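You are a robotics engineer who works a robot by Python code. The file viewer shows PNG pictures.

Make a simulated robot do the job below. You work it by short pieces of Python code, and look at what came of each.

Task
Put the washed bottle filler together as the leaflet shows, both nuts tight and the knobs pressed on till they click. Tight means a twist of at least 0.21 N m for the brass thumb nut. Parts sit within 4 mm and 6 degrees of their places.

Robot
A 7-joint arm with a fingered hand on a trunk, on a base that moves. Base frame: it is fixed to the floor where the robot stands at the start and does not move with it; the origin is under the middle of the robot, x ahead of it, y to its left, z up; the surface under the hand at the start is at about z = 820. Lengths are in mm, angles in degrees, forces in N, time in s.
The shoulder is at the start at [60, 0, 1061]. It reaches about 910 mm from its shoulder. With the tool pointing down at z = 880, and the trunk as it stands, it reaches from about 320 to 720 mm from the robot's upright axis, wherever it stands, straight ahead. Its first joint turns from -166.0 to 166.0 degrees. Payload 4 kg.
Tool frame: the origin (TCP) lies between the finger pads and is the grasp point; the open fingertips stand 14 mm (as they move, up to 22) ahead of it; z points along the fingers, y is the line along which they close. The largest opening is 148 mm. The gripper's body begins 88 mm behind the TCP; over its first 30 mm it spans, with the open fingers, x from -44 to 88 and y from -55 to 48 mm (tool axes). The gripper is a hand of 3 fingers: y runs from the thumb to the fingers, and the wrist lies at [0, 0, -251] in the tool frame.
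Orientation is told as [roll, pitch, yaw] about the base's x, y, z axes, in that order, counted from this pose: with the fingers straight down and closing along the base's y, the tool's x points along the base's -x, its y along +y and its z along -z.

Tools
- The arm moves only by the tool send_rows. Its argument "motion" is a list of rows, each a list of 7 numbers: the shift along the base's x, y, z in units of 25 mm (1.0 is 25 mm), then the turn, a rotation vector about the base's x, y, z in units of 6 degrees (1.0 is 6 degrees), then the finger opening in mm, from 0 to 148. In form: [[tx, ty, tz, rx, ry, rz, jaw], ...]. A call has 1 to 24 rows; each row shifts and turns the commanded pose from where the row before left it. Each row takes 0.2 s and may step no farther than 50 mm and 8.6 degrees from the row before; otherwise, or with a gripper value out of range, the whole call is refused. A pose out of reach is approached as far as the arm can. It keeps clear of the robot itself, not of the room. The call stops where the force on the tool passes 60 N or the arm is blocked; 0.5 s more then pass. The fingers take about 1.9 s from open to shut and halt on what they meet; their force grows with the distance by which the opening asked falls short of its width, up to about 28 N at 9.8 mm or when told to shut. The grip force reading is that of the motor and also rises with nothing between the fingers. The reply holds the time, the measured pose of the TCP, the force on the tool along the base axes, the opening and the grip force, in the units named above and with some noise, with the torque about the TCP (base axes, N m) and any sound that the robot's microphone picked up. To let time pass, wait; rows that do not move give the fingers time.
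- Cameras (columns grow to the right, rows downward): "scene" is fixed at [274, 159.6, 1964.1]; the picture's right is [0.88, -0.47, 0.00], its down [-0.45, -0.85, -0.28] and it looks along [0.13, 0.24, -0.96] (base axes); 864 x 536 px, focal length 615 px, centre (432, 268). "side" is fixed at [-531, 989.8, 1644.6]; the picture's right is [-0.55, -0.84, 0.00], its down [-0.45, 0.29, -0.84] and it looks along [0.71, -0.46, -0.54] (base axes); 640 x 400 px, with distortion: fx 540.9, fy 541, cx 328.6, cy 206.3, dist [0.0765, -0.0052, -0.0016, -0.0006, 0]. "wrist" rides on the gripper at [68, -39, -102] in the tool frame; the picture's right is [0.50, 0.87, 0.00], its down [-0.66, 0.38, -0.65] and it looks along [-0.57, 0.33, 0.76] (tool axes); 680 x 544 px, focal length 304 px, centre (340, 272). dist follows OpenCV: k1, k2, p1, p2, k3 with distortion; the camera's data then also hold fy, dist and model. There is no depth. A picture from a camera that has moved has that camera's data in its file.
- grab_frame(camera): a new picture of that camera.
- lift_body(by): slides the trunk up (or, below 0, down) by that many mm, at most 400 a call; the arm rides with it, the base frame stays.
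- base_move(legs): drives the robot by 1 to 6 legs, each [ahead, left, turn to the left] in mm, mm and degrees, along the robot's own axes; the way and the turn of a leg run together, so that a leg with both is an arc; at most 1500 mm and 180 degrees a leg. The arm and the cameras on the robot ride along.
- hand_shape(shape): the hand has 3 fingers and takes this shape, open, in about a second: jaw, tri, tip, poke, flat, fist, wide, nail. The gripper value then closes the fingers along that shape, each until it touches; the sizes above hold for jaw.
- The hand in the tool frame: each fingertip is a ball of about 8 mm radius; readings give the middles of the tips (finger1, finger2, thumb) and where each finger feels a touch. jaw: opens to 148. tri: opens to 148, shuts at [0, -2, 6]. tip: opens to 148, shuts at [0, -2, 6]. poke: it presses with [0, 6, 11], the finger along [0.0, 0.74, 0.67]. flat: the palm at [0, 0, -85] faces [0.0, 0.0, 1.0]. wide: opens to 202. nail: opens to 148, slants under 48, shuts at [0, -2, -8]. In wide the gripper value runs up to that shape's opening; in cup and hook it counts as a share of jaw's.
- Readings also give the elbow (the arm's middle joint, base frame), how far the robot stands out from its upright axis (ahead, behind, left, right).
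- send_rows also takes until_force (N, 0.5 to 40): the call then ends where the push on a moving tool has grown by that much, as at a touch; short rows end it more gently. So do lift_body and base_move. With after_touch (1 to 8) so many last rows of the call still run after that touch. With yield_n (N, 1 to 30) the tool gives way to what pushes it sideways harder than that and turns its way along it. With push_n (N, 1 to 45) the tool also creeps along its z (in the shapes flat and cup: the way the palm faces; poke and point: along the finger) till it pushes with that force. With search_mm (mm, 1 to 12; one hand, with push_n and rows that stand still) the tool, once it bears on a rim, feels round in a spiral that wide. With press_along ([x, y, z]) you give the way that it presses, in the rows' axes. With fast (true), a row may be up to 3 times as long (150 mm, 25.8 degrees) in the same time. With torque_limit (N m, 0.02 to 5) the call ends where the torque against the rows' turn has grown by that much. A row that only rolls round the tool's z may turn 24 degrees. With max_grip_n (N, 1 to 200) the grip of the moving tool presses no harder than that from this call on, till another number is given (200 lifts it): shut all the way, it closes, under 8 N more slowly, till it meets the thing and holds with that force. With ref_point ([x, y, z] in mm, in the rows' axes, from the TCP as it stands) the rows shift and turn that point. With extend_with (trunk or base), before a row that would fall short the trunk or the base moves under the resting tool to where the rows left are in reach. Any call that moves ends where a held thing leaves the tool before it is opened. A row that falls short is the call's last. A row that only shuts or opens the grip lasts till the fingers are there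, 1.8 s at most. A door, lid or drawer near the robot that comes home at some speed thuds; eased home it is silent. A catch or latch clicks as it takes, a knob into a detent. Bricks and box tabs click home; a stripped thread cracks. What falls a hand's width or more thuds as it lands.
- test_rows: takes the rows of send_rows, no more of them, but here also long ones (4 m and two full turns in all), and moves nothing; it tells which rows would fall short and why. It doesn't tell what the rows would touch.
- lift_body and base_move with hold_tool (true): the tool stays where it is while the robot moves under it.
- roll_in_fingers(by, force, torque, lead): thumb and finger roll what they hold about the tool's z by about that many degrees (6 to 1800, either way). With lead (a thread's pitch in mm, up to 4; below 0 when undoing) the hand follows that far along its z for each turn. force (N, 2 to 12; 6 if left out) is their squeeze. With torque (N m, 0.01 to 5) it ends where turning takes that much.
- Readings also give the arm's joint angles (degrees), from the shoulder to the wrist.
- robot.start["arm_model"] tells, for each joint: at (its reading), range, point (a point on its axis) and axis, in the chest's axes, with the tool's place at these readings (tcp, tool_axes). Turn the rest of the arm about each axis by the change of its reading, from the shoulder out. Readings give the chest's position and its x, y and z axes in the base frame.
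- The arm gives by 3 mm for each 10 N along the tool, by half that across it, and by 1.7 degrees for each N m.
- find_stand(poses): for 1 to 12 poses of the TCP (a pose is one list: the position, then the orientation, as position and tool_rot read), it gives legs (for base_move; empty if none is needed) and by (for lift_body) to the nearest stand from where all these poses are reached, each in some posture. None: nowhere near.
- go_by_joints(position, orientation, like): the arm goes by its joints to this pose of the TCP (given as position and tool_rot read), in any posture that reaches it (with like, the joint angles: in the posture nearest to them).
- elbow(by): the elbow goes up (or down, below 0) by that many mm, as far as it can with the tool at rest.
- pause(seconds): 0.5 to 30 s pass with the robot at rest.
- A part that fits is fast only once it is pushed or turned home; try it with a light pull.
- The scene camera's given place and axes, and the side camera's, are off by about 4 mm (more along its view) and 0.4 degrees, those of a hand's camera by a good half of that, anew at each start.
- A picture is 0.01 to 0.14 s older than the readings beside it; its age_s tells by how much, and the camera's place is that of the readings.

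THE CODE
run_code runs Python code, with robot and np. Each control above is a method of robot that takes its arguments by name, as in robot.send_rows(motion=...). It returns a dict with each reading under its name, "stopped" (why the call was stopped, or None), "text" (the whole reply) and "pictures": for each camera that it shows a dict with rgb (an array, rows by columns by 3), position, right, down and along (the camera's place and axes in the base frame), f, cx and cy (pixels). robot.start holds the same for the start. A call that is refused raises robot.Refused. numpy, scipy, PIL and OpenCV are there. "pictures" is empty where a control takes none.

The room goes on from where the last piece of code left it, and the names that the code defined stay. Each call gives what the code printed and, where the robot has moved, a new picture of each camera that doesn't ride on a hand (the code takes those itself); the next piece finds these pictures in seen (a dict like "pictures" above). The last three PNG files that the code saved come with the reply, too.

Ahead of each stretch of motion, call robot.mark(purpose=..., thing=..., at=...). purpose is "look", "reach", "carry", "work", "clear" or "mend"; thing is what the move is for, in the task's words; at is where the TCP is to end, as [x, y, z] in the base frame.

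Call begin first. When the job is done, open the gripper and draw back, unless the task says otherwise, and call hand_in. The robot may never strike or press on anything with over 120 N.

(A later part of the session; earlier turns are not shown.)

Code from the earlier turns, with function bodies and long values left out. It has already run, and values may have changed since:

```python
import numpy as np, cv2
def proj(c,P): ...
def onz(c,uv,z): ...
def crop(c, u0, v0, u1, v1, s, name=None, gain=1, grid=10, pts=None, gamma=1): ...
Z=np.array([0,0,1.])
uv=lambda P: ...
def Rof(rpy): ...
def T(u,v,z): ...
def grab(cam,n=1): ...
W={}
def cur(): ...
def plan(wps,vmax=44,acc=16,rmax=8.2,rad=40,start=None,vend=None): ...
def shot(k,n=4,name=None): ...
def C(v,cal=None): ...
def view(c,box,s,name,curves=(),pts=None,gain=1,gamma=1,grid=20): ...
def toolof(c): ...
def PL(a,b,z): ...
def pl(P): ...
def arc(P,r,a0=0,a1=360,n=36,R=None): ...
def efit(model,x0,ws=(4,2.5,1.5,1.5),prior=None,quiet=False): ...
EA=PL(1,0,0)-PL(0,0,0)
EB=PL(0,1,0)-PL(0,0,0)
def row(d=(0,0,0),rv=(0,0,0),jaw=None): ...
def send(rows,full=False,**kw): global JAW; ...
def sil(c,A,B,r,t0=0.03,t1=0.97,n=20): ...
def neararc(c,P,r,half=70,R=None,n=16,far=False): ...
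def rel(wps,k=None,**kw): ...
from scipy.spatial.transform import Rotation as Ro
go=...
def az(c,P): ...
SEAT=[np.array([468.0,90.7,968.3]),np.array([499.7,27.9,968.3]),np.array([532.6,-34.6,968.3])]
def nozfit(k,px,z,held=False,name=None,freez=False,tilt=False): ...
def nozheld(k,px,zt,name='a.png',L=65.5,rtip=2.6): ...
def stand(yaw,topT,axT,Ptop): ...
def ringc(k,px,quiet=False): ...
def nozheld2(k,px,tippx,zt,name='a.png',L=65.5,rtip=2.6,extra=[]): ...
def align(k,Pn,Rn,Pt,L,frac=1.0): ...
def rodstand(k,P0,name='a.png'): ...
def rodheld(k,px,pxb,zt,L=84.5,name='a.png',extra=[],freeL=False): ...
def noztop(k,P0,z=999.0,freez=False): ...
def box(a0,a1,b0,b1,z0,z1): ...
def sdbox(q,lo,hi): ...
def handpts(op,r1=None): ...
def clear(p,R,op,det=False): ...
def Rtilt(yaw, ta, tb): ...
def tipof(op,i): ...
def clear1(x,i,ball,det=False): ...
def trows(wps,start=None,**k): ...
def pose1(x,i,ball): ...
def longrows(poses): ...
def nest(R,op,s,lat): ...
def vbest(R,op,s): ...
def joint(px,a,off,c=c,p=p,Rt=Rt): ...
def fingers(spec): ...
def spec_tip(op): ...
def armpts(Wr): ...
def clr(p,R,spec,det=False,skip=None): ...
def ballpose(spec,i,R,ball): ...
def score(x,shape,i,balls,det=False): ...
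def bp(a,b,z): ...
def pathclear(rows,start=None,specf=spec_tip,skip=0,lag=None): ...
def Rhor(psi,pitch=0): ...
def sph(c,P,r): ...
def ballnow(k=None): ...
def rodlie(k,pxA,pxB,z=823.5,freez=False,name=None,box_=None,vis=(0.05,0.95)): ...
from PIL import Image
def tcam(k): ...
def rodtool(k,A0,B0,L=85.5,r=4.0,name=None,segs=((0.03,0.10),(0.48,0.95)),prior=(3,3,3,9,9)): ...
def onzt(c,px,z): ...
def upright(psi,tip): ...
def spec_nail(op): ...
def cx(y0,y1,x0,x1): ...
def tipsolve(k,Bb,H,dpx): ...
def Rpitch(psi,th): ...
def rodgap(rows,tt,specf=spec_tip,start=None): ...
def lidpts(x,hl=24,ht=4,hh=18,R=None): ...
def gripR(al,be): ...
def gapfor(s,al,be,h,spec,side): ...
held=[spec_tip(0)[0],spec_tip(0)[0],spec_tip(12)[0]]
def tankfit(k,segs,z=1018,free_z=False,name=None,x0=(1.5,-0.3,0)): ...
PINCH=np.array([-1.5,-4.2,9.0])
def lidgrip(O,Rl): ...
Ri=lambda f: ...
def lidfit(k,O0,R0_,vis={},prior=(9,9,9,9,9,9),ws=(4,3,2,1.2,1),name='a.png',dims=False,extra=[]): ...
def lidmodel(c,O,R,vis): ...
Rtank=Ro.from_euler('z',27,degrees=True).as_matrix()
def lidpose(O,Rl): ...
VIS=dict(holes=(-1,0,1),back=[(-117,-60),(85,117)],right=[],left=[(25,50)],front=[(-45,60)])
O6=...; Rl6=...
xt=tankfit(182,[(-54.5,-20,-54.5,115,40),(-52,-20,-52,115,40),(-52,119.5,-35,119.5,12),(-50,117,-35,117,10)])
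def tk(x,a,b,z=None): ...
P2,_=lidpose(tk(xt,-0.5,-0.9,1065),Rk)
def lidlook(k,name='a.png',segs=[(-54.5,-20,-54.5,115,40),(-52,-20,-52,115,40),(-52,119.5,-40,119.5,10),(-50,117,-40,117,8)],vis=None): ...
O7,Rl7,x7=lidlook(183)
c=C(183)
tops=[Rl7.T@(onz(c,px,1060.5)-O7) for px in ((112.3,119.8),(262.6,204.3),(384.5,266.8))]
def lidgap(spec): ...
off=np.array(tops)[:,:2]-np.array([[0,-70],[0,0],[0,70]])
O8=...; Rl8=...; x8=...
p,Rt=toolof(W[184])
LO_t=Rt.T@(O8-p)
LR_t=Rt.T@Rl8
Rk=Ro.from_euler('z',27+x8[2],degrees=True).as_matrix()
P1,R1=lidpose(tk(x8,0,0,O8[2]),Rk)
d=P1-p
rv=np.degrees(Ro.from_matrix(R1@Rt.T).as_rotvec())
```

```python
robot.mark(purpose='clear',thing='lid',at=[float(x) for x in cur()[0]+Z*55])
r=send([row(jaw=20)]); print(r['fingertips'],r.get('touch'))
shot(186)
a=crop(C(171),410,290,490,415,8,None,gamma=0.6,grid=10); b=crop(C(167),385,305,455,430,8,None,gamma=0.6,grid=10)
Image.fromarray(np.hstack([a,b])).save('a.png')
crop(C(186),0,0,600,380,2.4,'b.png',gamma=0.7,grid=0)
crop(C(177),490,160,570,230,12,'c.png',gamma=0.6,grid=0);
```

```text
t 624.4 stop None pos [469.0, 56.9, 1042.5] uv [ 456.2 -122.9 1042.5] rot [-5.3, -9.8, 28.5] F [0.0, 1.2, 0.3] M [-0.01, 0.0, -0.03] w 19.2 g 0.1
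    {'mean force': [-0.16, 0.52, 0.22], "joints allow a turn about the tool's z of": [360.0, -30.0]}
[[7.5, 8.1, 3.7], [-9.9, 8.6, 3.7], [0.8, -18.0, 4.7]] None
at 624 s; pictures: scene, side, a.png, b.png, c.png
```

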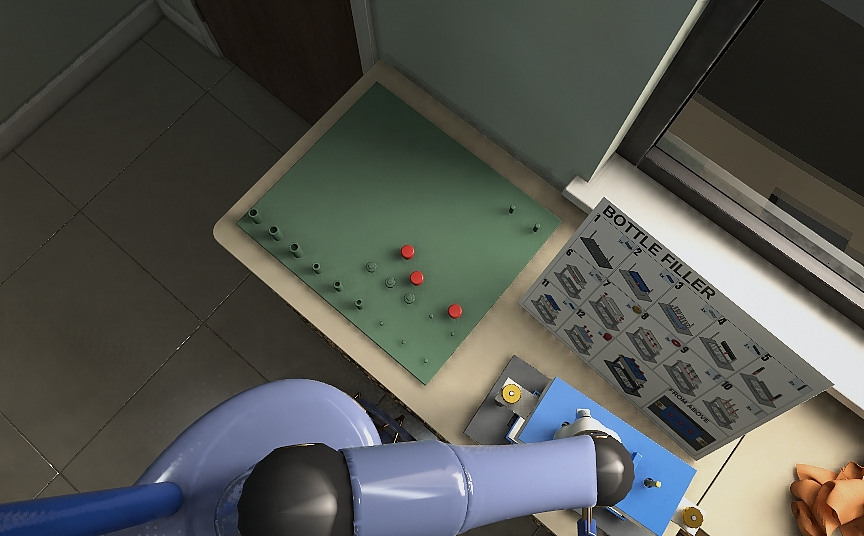

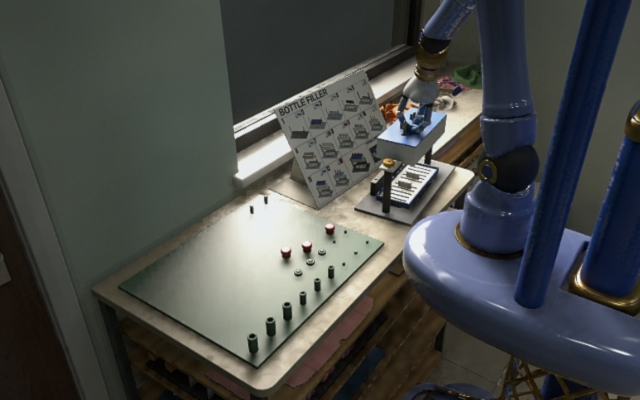

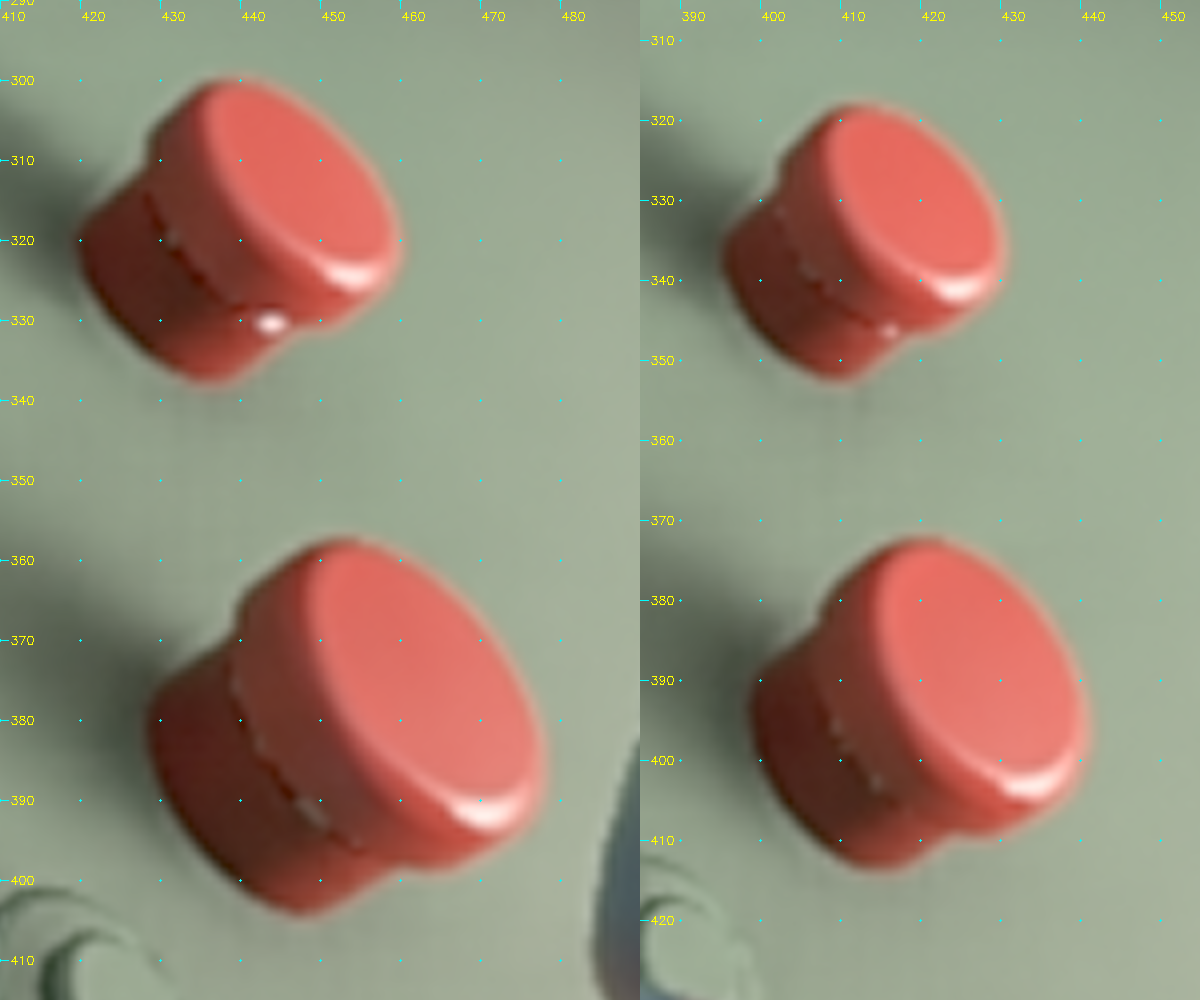

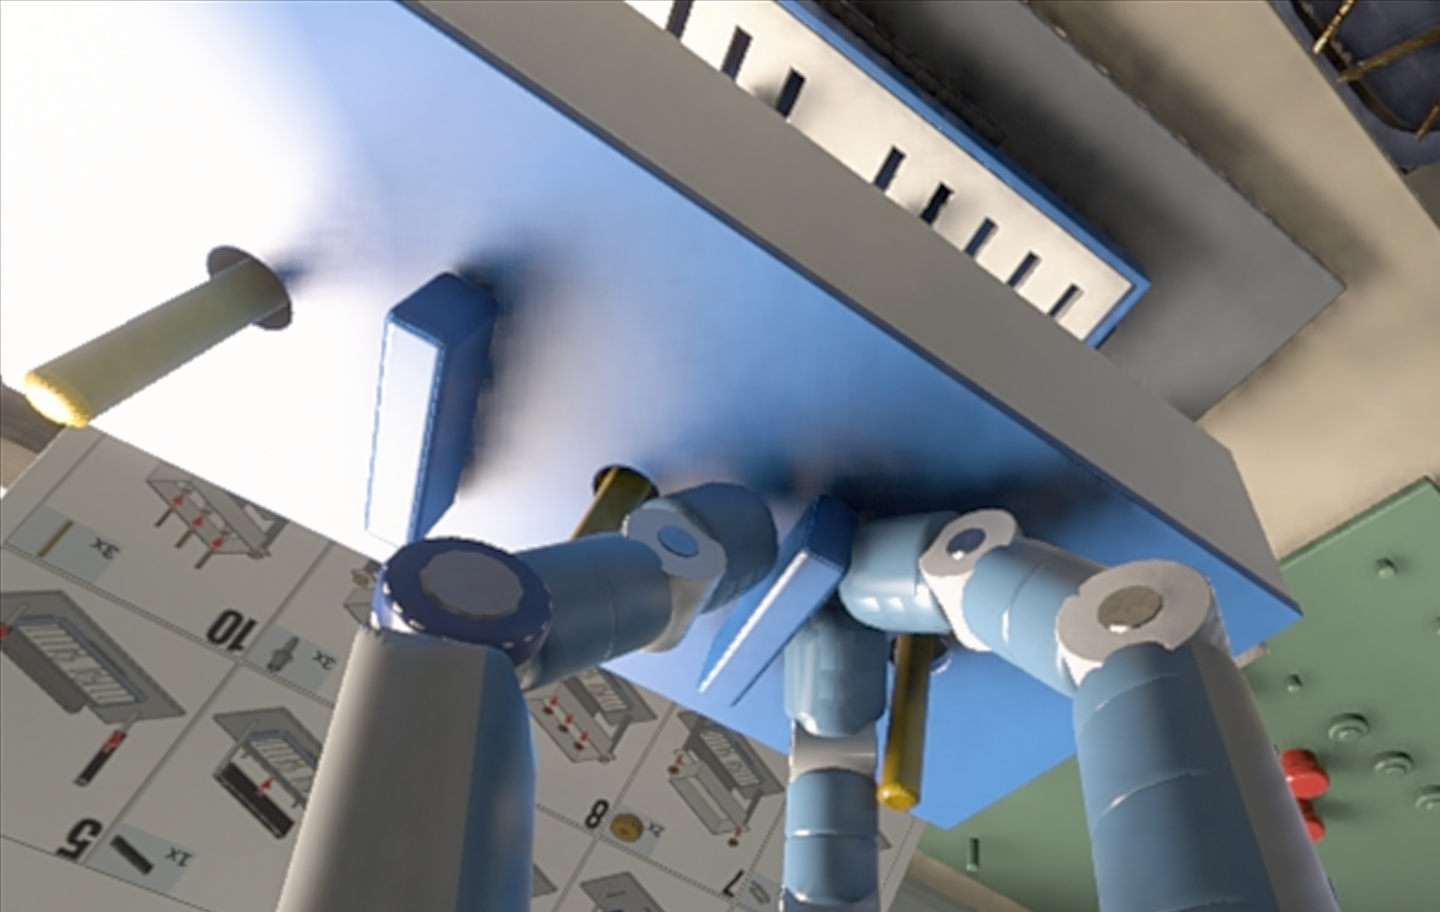

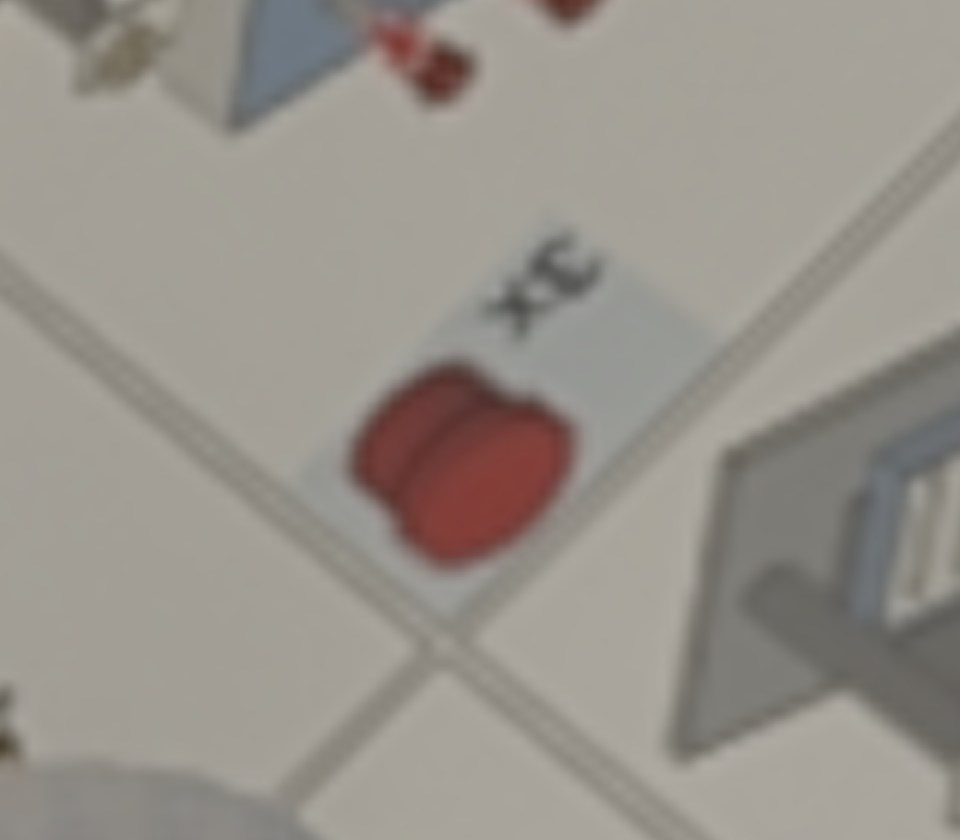

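```python
c=C(171)
def km(c,B,H,R1,hh,R2,Rm=np.eye(3),parts='all',fil=1.6):
    ax=Rm[:,2]; Tp=B+ax*H
    out=[neararc(c,B+ax*0.4,R2,80,Rm,20),neararc(c,Tp-ax*0.6,R1-0.6,75,Rm,20,far=True)]
    out+=sil(c,B,Tp-ax*hh,R2,0.1,0.6,8)+sil(c,Tp-ax*hh,Tp,R1,0.2,0.7,8)
    out.append(neararc(c,Tp-ax*(hh-0.4),R1-0.1,80,Rm,20))
    return out
for k,px in ((171,(463,375)),(171,(448,312)),(167,(427.5,387.5))):
    c=C(k); P=onz(c,px,845)
    m=lambda x: km(c,np.array([x[0],x[1],824.5]),*x[2:])
    x=efit(m,[P[0],P[1],21,13,9,11],ws=(3,2,1.5,1),prior=[9,9,4,3,4,3])
    if k==171 and px[0]==463: view(c,(420,350,490,412),14,'a.png',[q[1][0] for q in m(x)],gamma=0.6,grid=10)
```

```text
fit [400.8  449.19  21.85  13.04   8.56  10.97] inl 93/92 med 0.07
fit [410.01 505.03  21.96  12.93   8.45  10.8 ] inl 84/92 med 0.08
fit [399.98 449.27  21.7   12.96   8.54  10.86] inl 94/92 med 0.10
at 624 s; pictures: a.png
```

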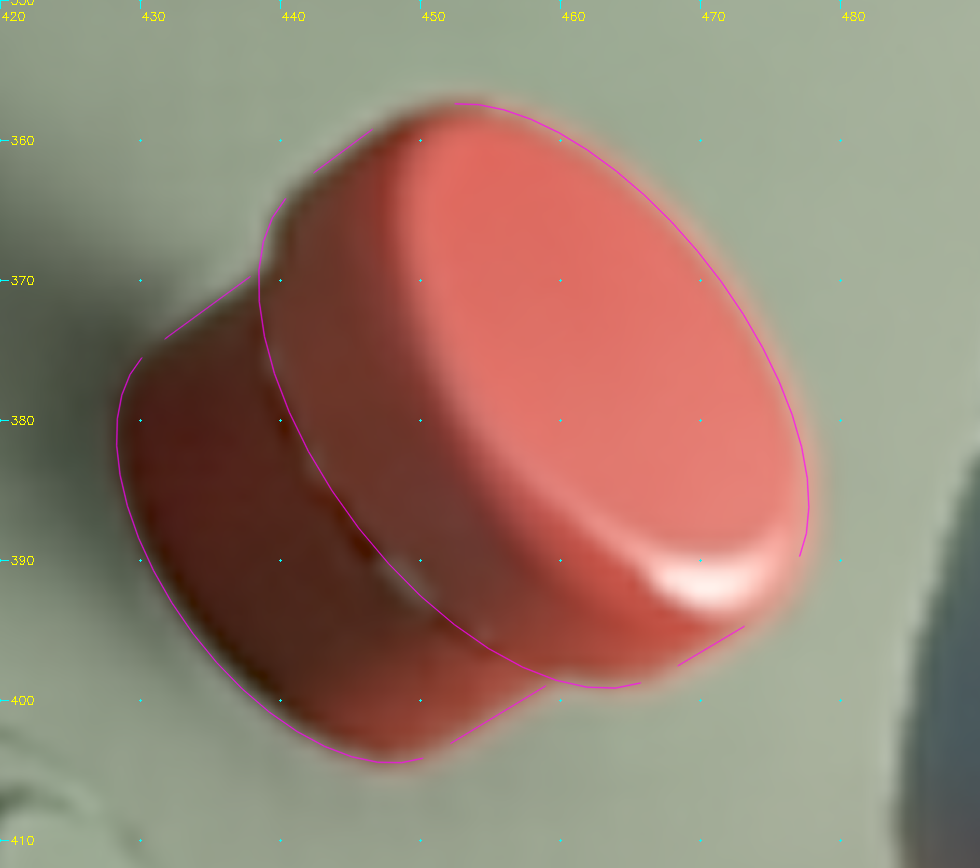

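```python
KN=[T(530.3,165.4,846.5),T(533.4,261.4,846.5),T(562.3,307.8,846.5)]
KG=np.array([-1.5,0.3,5.0])   # knob top in the tool frame when gripped
p0,Ra=cur(); Rg=Rof([0,0,20]); Pg=KN[0]-Rg@KG; Ph=Pg+Z*22
w0=p0+Z*10+EB*0.8; w1=p0+Z*52+EB*0.8; w2=PL(50,235,1085)
wps=[(w0,None,24),(w1,None,24),(w2,Rg,42),(Ph+Z*70,Rg,42),(Ph,Rg,42)]
rows=plan(wps,vmax=46,acc=12,rad=[3,16,70,40]); print(len(rows),[x[1] for x in pathclear(rows)])
for S_ in SEAT[:2]: print(rodgap(rows,np.r_[S_[:2],1060.5])[:8])
robot.mark(purpose='reach',thing='first knob',at=[float(x) for x in Pg])
r=go(wps,vmax=46,acc=12,rad=[3,16,70,40])
if r is not None: shot(187,name='w.png'); print(r['fingertips'])
```

```text
14 [-11.3, -4.4, 18.6, 16.0, 34.8, 61.2, 71.7, 65.9, 66.7, 72.5, 85.9, 68.9, 48.9, 40.7]
[  4.7   8.3  16.6  12.2  37.3  71.1 101.  126. ]
[  3.5   9.9  30.8  59.2  94.5 130.3 163.9 192.5]
t 627.7 stop None pos [427.6, 351.5, 873.7] uv [528.1 165.7 873.7] rot [-0.3, 0.0, 20.0] F [0.1, 0.1, 0.5] M [-0.02, -0.02, 0.01] w 43.3 g 0.1
    {"joints allow a turn about the tool's z of": [310.0, -140.0]}
[[24.2, 15.6, 5.1], [-25.4, 14.1, 6.0], [0.1, -28.6, 5.3]]
at 628 s; pictures: scene, side, w.png
```

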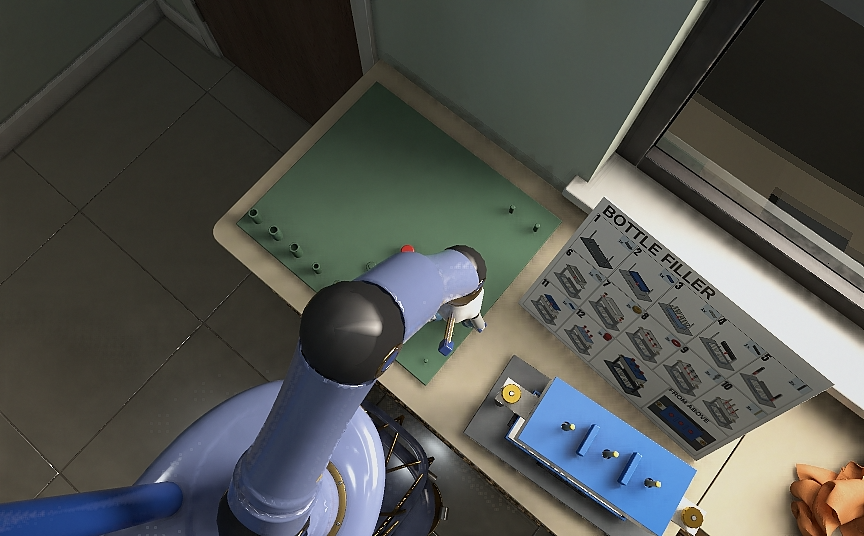

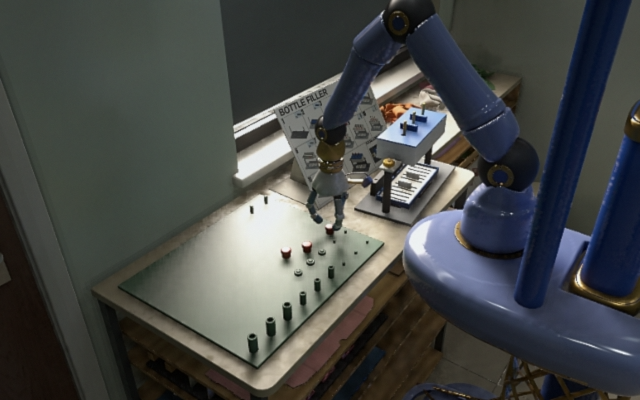

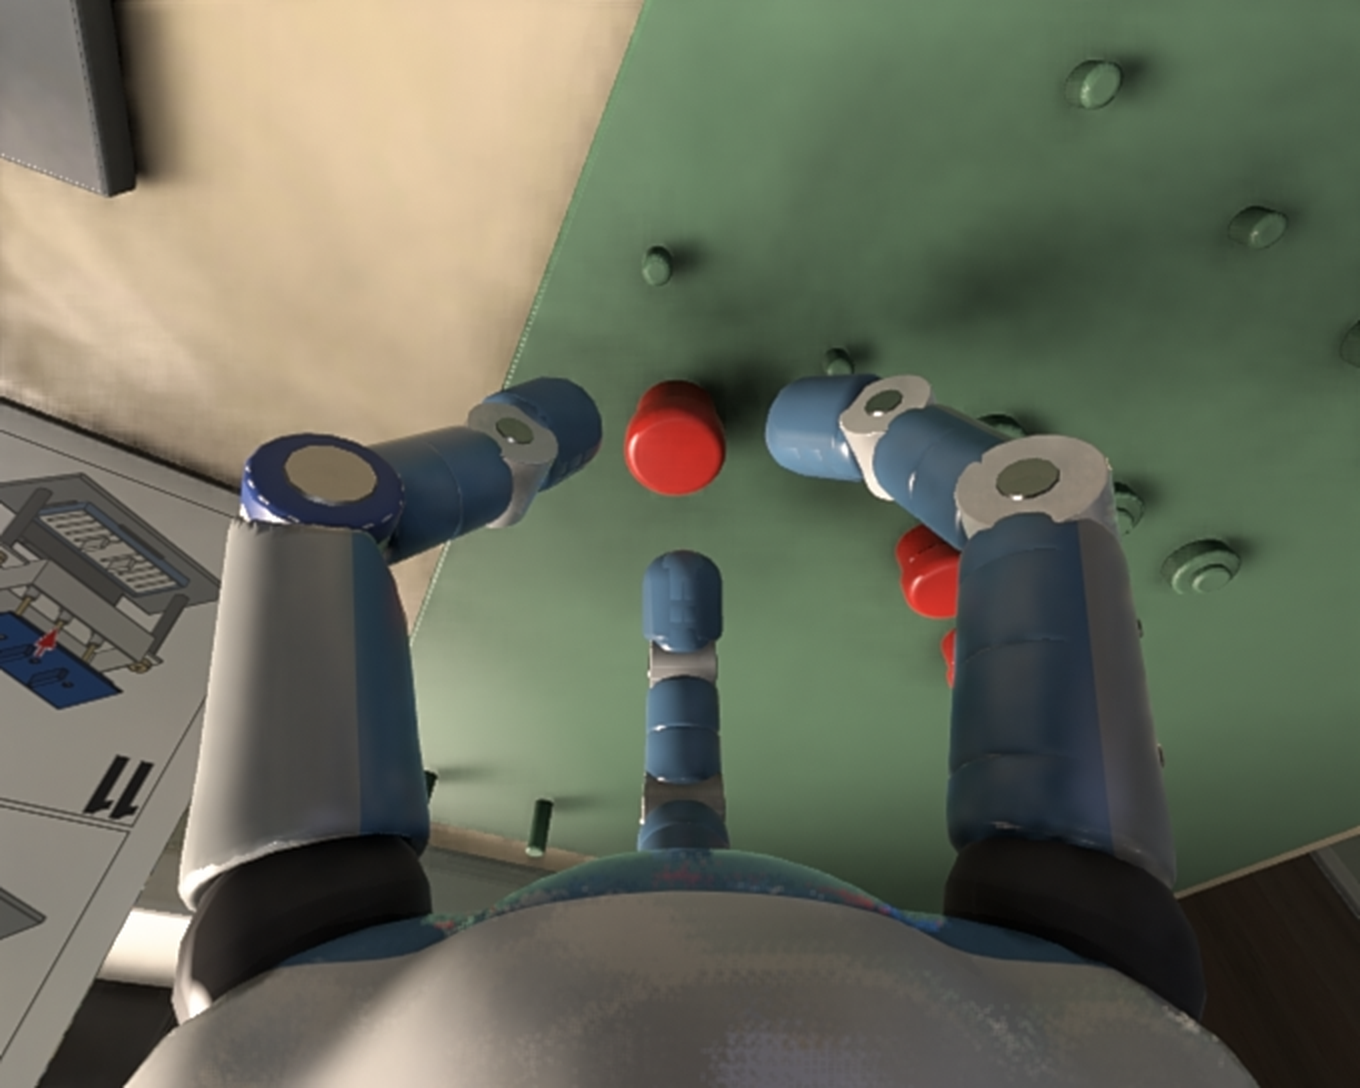

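```python
def knobmodel(c,Tp,Rm,held=False):
    ax=Rm[:,2]; B=Tp-ax*22
    out=[neararc(c,B+ax*0.4,10.95,40 if held else 70,Rm,18),neararc(c,Tp-ax*0.8,12.5,60 if held else 100,Rm,24,far=True)]
    if not held: out+=sil(c,Tp-ax*8,Tp,13,0.2,0.7,6)
    out.append(neararc(c,Tp-ax*7.7,12.95,35 if held else 85,Rm,16))
    return out
def knobstand(k,P0,name='a.png'):
    c=C(k); m=lambda x: knobmodel(c,np.array(x),np.eye(3))
    x=efit(m,P0,ws=(5,3,2,1.2,1),prior=[9,9,1.0]); p,Rt=toolof(W[k]); print(uv(x),'tool',Rt.T@(x-p))
    view(c,(295,175,385,265),9,name,[q[1][0] for q in m(x)],gamma=0.7); return x
K=knobstand(187,onz(C(187),(337.3,225.5),846.5))
SC=grab('scene',6); cs=C(SC); cu=[]
for S_ in SEAT: cu+=[arc(np.r_[S_[:2],1060.5],4)[0],arc(np.r_[S_[:2],1021],6.8)[0]]
cu.append(np.array([PL(1.5+a,-.3+b,1021) for a,b in ((-54.5,-119.5),(54.5,-119.5),(54.5,119.5),(-54.5,119.5),(-54.5,-119.5))]))
view(cs,(500,370,710,536),6,'b.png',cu,grid=10)
p,Rt=toolof(W[187]); d=K-(p+Rt@KG); print(d)
```

```text
fit [430.85 351.98 845.38] inl 56/70 med 0.21
[531.3 165.  845.4] tool [-4.55485941e+00 -1.05938297e-02  2.81824020e+01]
[  3.02334046   0.62586939 -23.18016599]
at 628 s; pictures: a.png, b.png
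```

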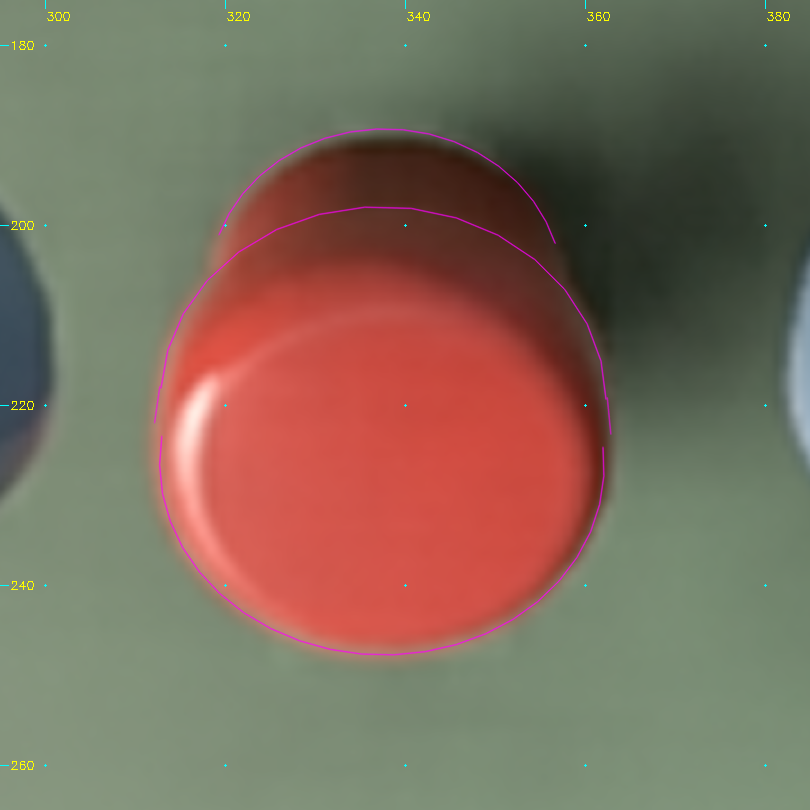

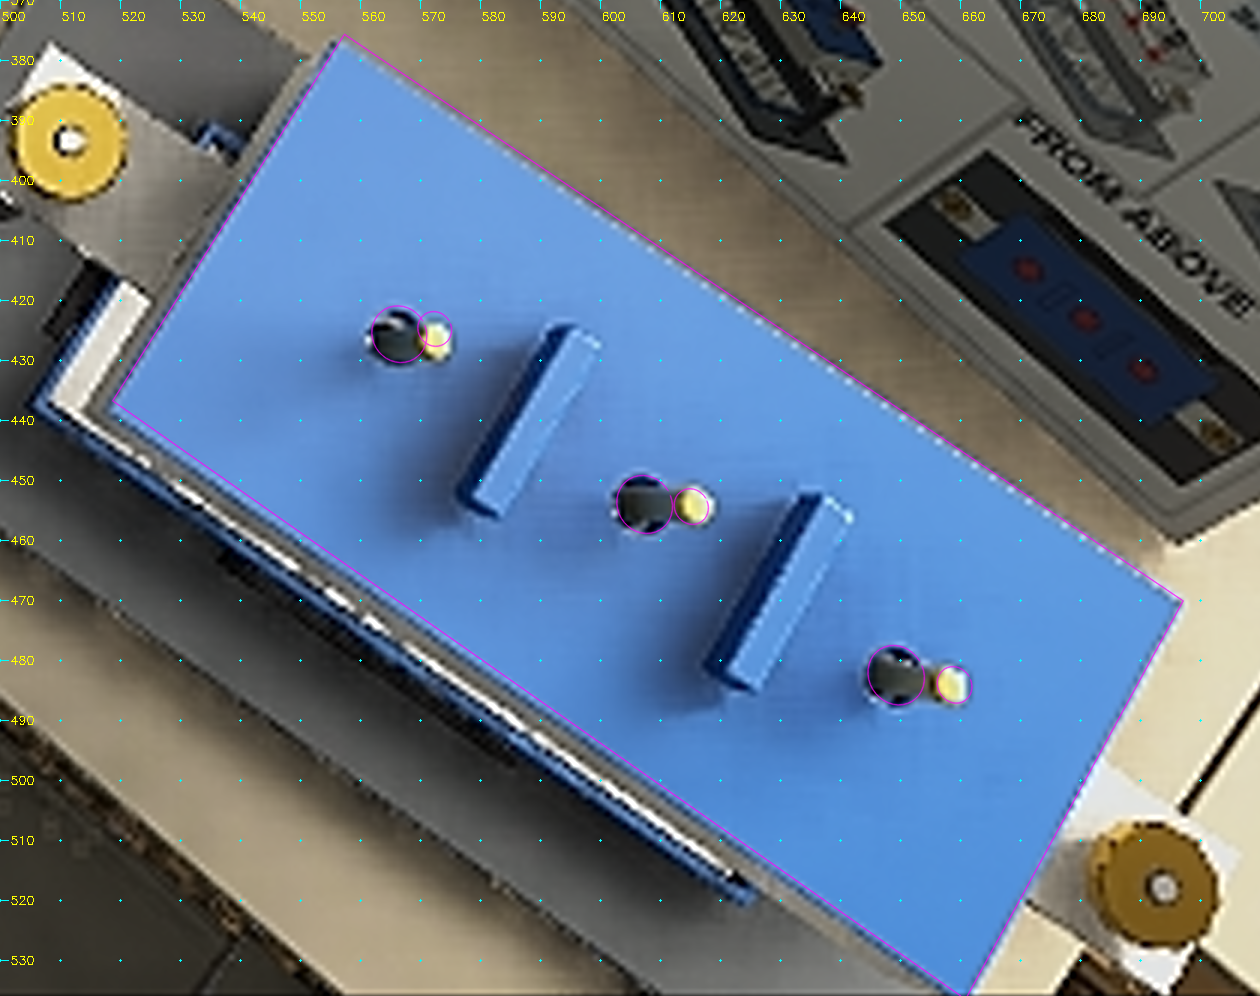

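```python
def knobgrip(k,K):
    c=C(k); K=onz(c,proj(c,[K])[0],(K[2]+846.3)/2)
    p,Rt=toolof(W[k]); d=K-(p+Rt@KG); p0,_=cur(); print('d',d)
    assert np.linalg.norm(d[:2])<6 and abs(d[2]+22)<4
    r=go([(p0+[d[0],d[1],d[2]*0.45],None,None),(p0+d,None,36)],vmax=12,acc=5,rad=5)
    assert r is not None and not r['stopped']
    r=send([row(jaw=18.5)],max_grip_n=200); print(r['fingertips']); return r
def knobheld(k,TpT=KG,name='a.png',extra=[],prior=(3,3,1.0,3,3),RT0=np.diag([-1.,1,-1])):
    c=C(k); p,Rt=toolof(W[k]); P0=p+Rt@TpT; Rb=Rt@RT0
    Rm=lambda x: Ro.from_rotvec(np.radians([x[3],x[4],0])).as_matrix()@Rb
    m=lambda x: knobmodel(c,np.array(x[:3]),Rm(x),True)
    x=efit(m,[*P0,0,0],ws=(3,2,1.2,1),prior=list(prior)); R=Rm(x); P=x[:3]
    print('top(tool)',Rt.T@(P-p),'axis(tool)',Rt.T@-R[:,2],'axis',R[:,2])
    if name: view(c,(295,165,385,290),8,name,[q[1][0] for q in m(x)]+[arc(P-R[:,2]*.8,12.5,0,360,36,R)[0]]+extra,gamma=0.7)
    return P,R
r=knobgrip(187,K); shot(188); knobheld(188);
```

```text
d [  2.83007548   0.40783481 -22.72134196]
t 628.9 stop None pos [431.7, 352.5, 850.4] uv [532.3 165.1 850.4] rot [-0.3, 0.0, 20.0] F [-0.2, 0.9, 0.0] M [0.03, 0.0, 0.01] w 34.9 g 0.0
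    {"joints allow a turn about the tool's z of": [310.0, -140.0]}
t 630.2 stop None pos [431.7, 352.3, 850.5] uv [532.2 164.9 850.5] rot [-0.3, 0.0, 20.0] F [-0.2, -0.2, -0.3] M [-0.01, 0.02, 0.0] w 23.7 g 10.8
    {'mean force': [0.06, -0.13, -0.17], 'touch': [[11.0, 7.1, 5.8], [-11.4, 6.6, 5.9], [-1.9, -11.2, 6.4]], "joints allow a turn about the tool's z of": [310.0, -140.0]}
[[15.1, 9.8, 4.5], [-14.7, 8.7, 5.0], [-0.6, -17.2, 4.8]]
fit [ 4.3189e+02  3.5218e+02  8.4534e+02  1.5600e+00 -1.8000e-01] inl 57/58 med 0.12
top(tool) [-1.17208873  0.54595831  5.54707718] axis(tool) [-0.01218783  0.02452505  0.99962492] axis [-0.00569434 -0.0214001   0.99975477]
at 630 s; pictures: scene, side, a.png
```

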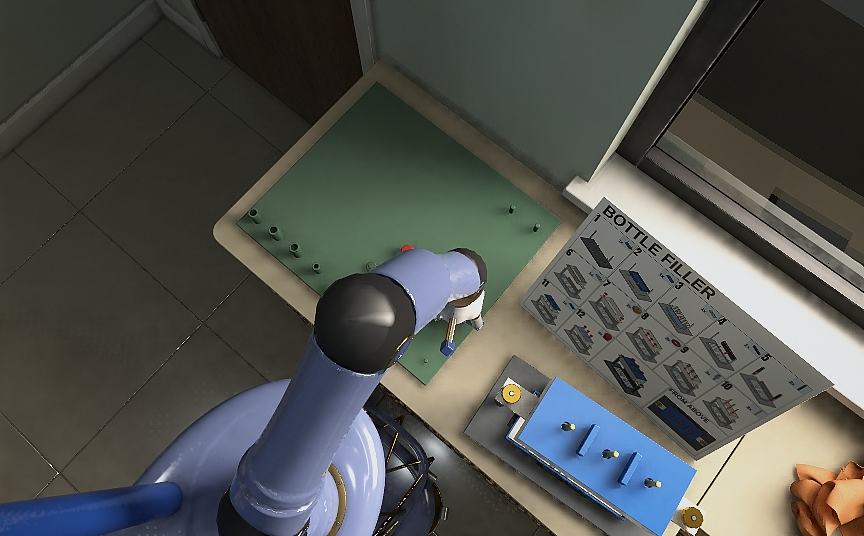

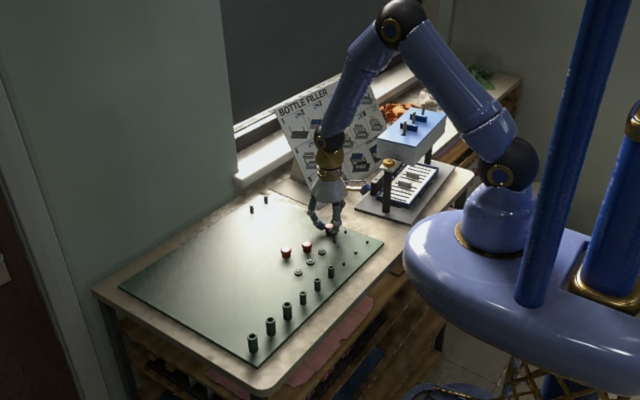

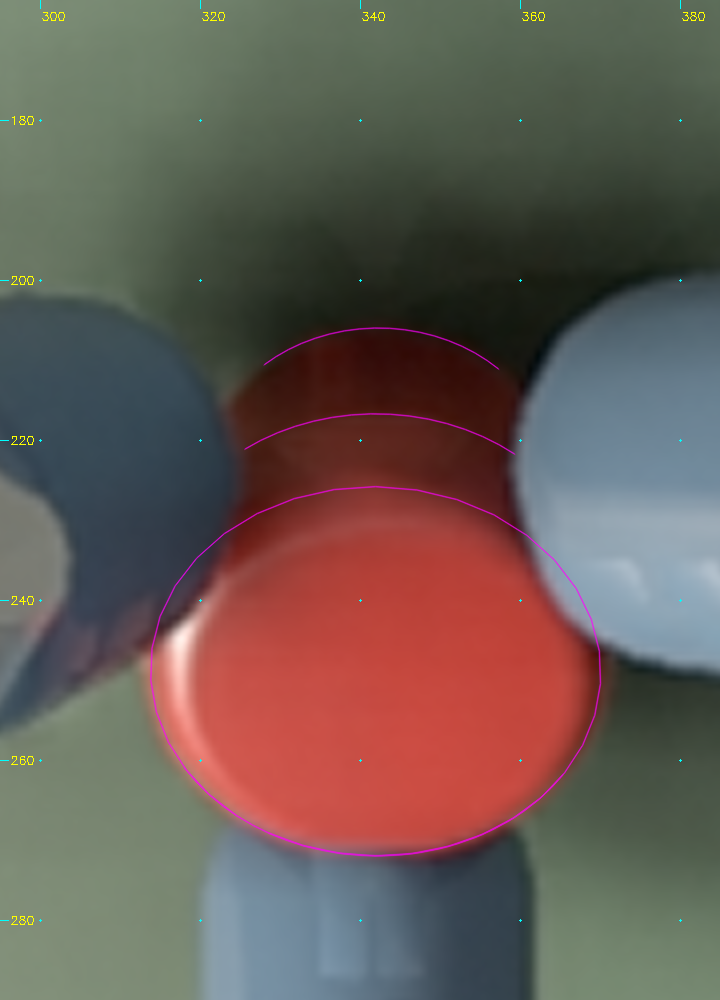

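```python
def knobcarry(i,k,yaw,TpT,off=(0,0)):
    S_=np.r_[SEAT[i][:2],1060.5]+EA*off[0]+EB*off[1]; R=Rof([0,0,yaw]); Ph=S_+Z*(34+22)-R@TpT; p0,Ra=cur()
    robot.mark(purpose='carry',thing='knob',at=[float(x) for x in Ph-Z*48])
    w1=p0+Z*45; q=pl(p0); w2=PL(q[0]*0.45,205,1116); 
    wps=[(w1,None,None),(w2,R,None),(Ph,R,None)]
    rows=plan(wps,vmax=44,acc=11,rad=[25,70]); pp=p0.copy()
    for q in rows: pp=pp+25*np.array(q[:3]); print(pl(pp-Z*27).round(0).astype(int),end='')
    print(); pc=pathclear(rows); print([x[1] for x in pc]); assert min(x[1] for x in pc[2:])>20
    r=go(wps,vmax=44,acc=11,rad=[25,70]); assert r is not None and not r['stopped']
    print(r['fingertips']); shot(k,name='w.png'); return r
r=send([row(jaw=15)]); print(r['fingertips'])
r=knobcarry(2,189,15,np.array([-1.3,0.4,5.3]))
Pk,Rk_=knobheld(189,np.array([-1.3,0.4,5.3]))
```

```text
t 630.9 stop None pos [431.7, 352.3, 850.5] uv [532.2 164.9 850.5] rot [-0.3, 0.0, 20.0] F [0.6, 0.7, 0.1] M [0.02, 0.04, -0.01] w 23.3 g 17.0
    {'mean force': [-0.18, 0.16, 0.09], 'touch': [[10.4, 7.0, 6.6], [-11.1, 7.2, 5.2], [-1.1, -12.0, 5.6]], "joints allow a turn about the tool's z of": [310.0, -140.0]}
[[15.1, 9.8, 4.5], [-14.9, 9.8, 5.0], [-0.6, -17.2, 4.8]]
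[ 87 319 831][ 87 319 849][ 85 314 876][ 78 297 911][ 70 278 947][ 62 259 984][  54  240 1021][  46  218 1055][  38  185 1080][  31  145 1090][  25  104 1091][  19   62 1092][  13   21 1093][   7  -18 1094][   3  -46 1094][   1  -64 1095][   0  -71 1095]
[25.0, 42.9, 70.5, 74.4, 57.5, 56.7, 64.0, 80.5, 85.8, 66.2, 44.2, 41.7, 42.6, 43.4, 44.0, 44.4, 44.9]
t 634.7 stop None pos [532.0, -32.6, 1122.7] uv [ 481.  -229.5 1122.7] rot [0.5, 0.0, 14.8] F [0.4, 0.4, 0.7] M [0.02, 0.0, -0.01] w 23.5 g 17.1
    {'touch': [[10.2, 6.8, 5.4], [-11.6, 6.8, 5.1], [-1.1, -10.0, 5.6]], "joints allow a turn about the tool's z of": [340.0, -40.0]}
[[15.6, 8.8, 3.6], [-15.2, 9.3, 5.0], [-0.5, -16.3, 5.2]]
fit [ 5.33030e+02 -3.30800e+01  1.11818e+03  5.90000e-01 -2.00000e-01] inl 44/58 med 0.12
top(tool) [-2.09123088  1.3570977   6.54589324] axis(tool) [-0.00594668  0.00904307  0.99994143] axis [-8.73606931e-04 -1.67729630e-02  9.99858942e-01]
at 635 s; pictures: scene, side, w.png, a.png
```

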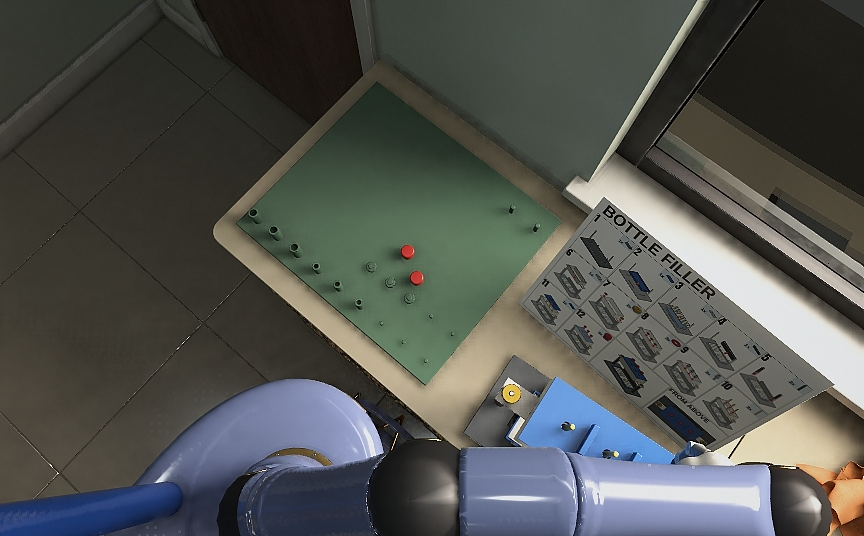

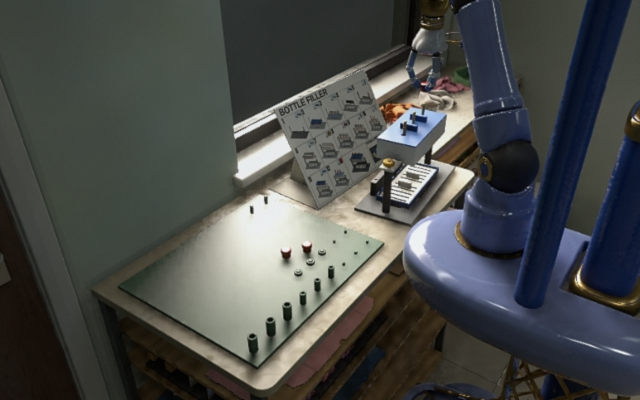

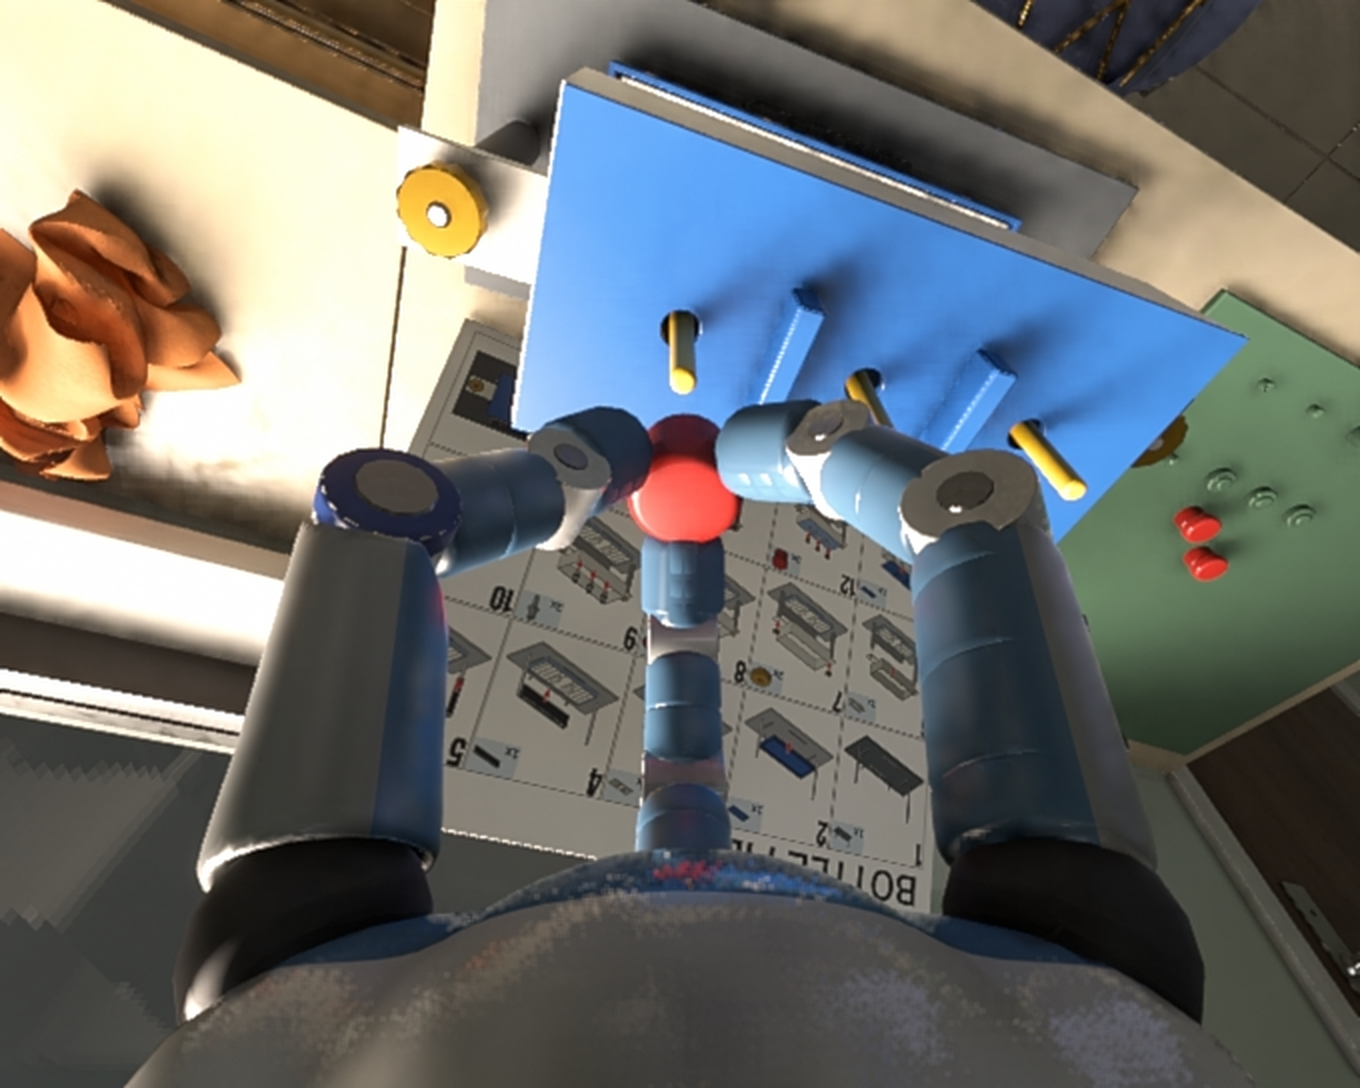

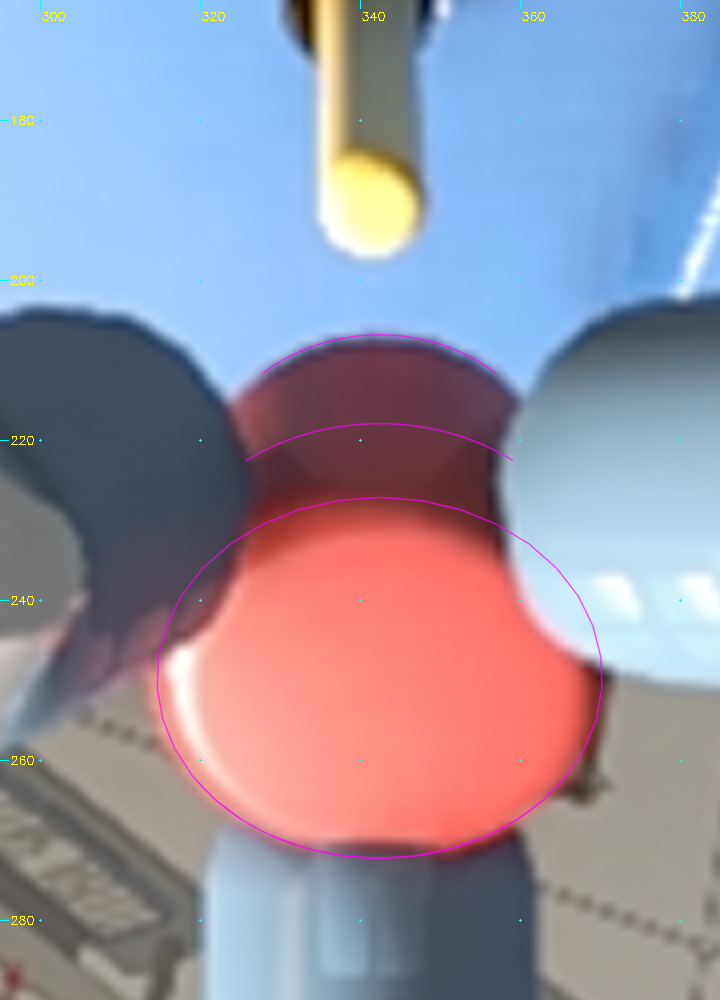

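```python
def rodaim(k,i,px,vis,TpT):
    c=C(k); p,Rt=toolof(W[k]); b=70*(1-i)
    O,Rl_=lidfit(k,PL(1.5,-0.3,1021),Rtank,prior=(9,9,9,.5,.5,2),vis=vis,ws=(5,3,2,1.2,1),name='b.png')
    zt=(O+Rl_@np.array([0,b,39.5]))[2]; Tp=onz(c,px,zt); a0=az(c,Tp); Hh=O+Rl_@np.array([0,b,0])
    def m(x):
        A=np.array([x[0],x[1],zt]); B=np.array([x[2],x[3],Hh[2]])
        return [(c,arc(A-Z*1.4,x[4],a0+100,a0+260,16))]+sil(c,B,A,x[4],0.3,0.92,12)
    x=efit(m,[*Tp[:2],*((Tp+Hh)/2)[:2],4],ws=(2,1.5,1),prior=[5,5,1,1,.2]); A=np.array([x[0],x[1],zt])
    print('rod top in lid',Rl_.T@(A-Hh),'foot',Rl_.T@(np.r_[x[2:4],Hh[2]]-Hh))
    Pk,Rk_=knobheld(k,TpT,prior=(3,3,.01,.7,.7),name=None); B=Pk-22*Rk_[:,2]
    view(c,(300,145,380,280),8,'a.png',[q[1][0] for q in m(x)+knobmodel(c,Pk,Rk_,True)]+[arc(Pk-Rk_[:,2]*.8,12.5,0,360,36,Rk_)[0]],gamma=0.8)
    d,rv=align(k,Pk,Rk_,A,22,0.7); print('d',d,'rv',rv,'gap',B[2]-zt); return d,rv,B[2]-zt,A,Hh
d,rv,gap,A,Hh=rodaim(189,2,(341.3,190.3),dict(holes=(),front=[(-115,115)],back=[],right=[(-50,50)],left=[(-50,50)]),np.array([-1.3,0.4,5.4]))
```

```text
fit [ 5.00120e+02  2.65100e+01  1.02379e+03 -2.50000e-01 -1.60000e-01
  2.90000e-01] inl 53/53 med 0.07
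fit [531.3  -34.59 530.77 -35.31   3.95] inl 43/40 med 0.06
rod top in lid [-0.28733118  1.20894738 39.50629376] foot [-1.10126573  1.00922039  0.00563277]
fit [ 5.32600e+02 -3.41300e+01  1.11932e+03  2.74000e+00  9.00000e-02] inl 42/58 med 0.13
top(tool) [-1.40726917  0.45604028  5.40106209] axis(tool) [-0.01059582  0.04660049  0.99885741] axis [ 0.00422038 -0.05426431  0.99851769]
d [-1.29506365 -0.60605474  0.        ] rv [-2.17638131 -0.16926692  0.        ] gap 33.710180469635134
at 635 s; pictures: b.png, a.png
```

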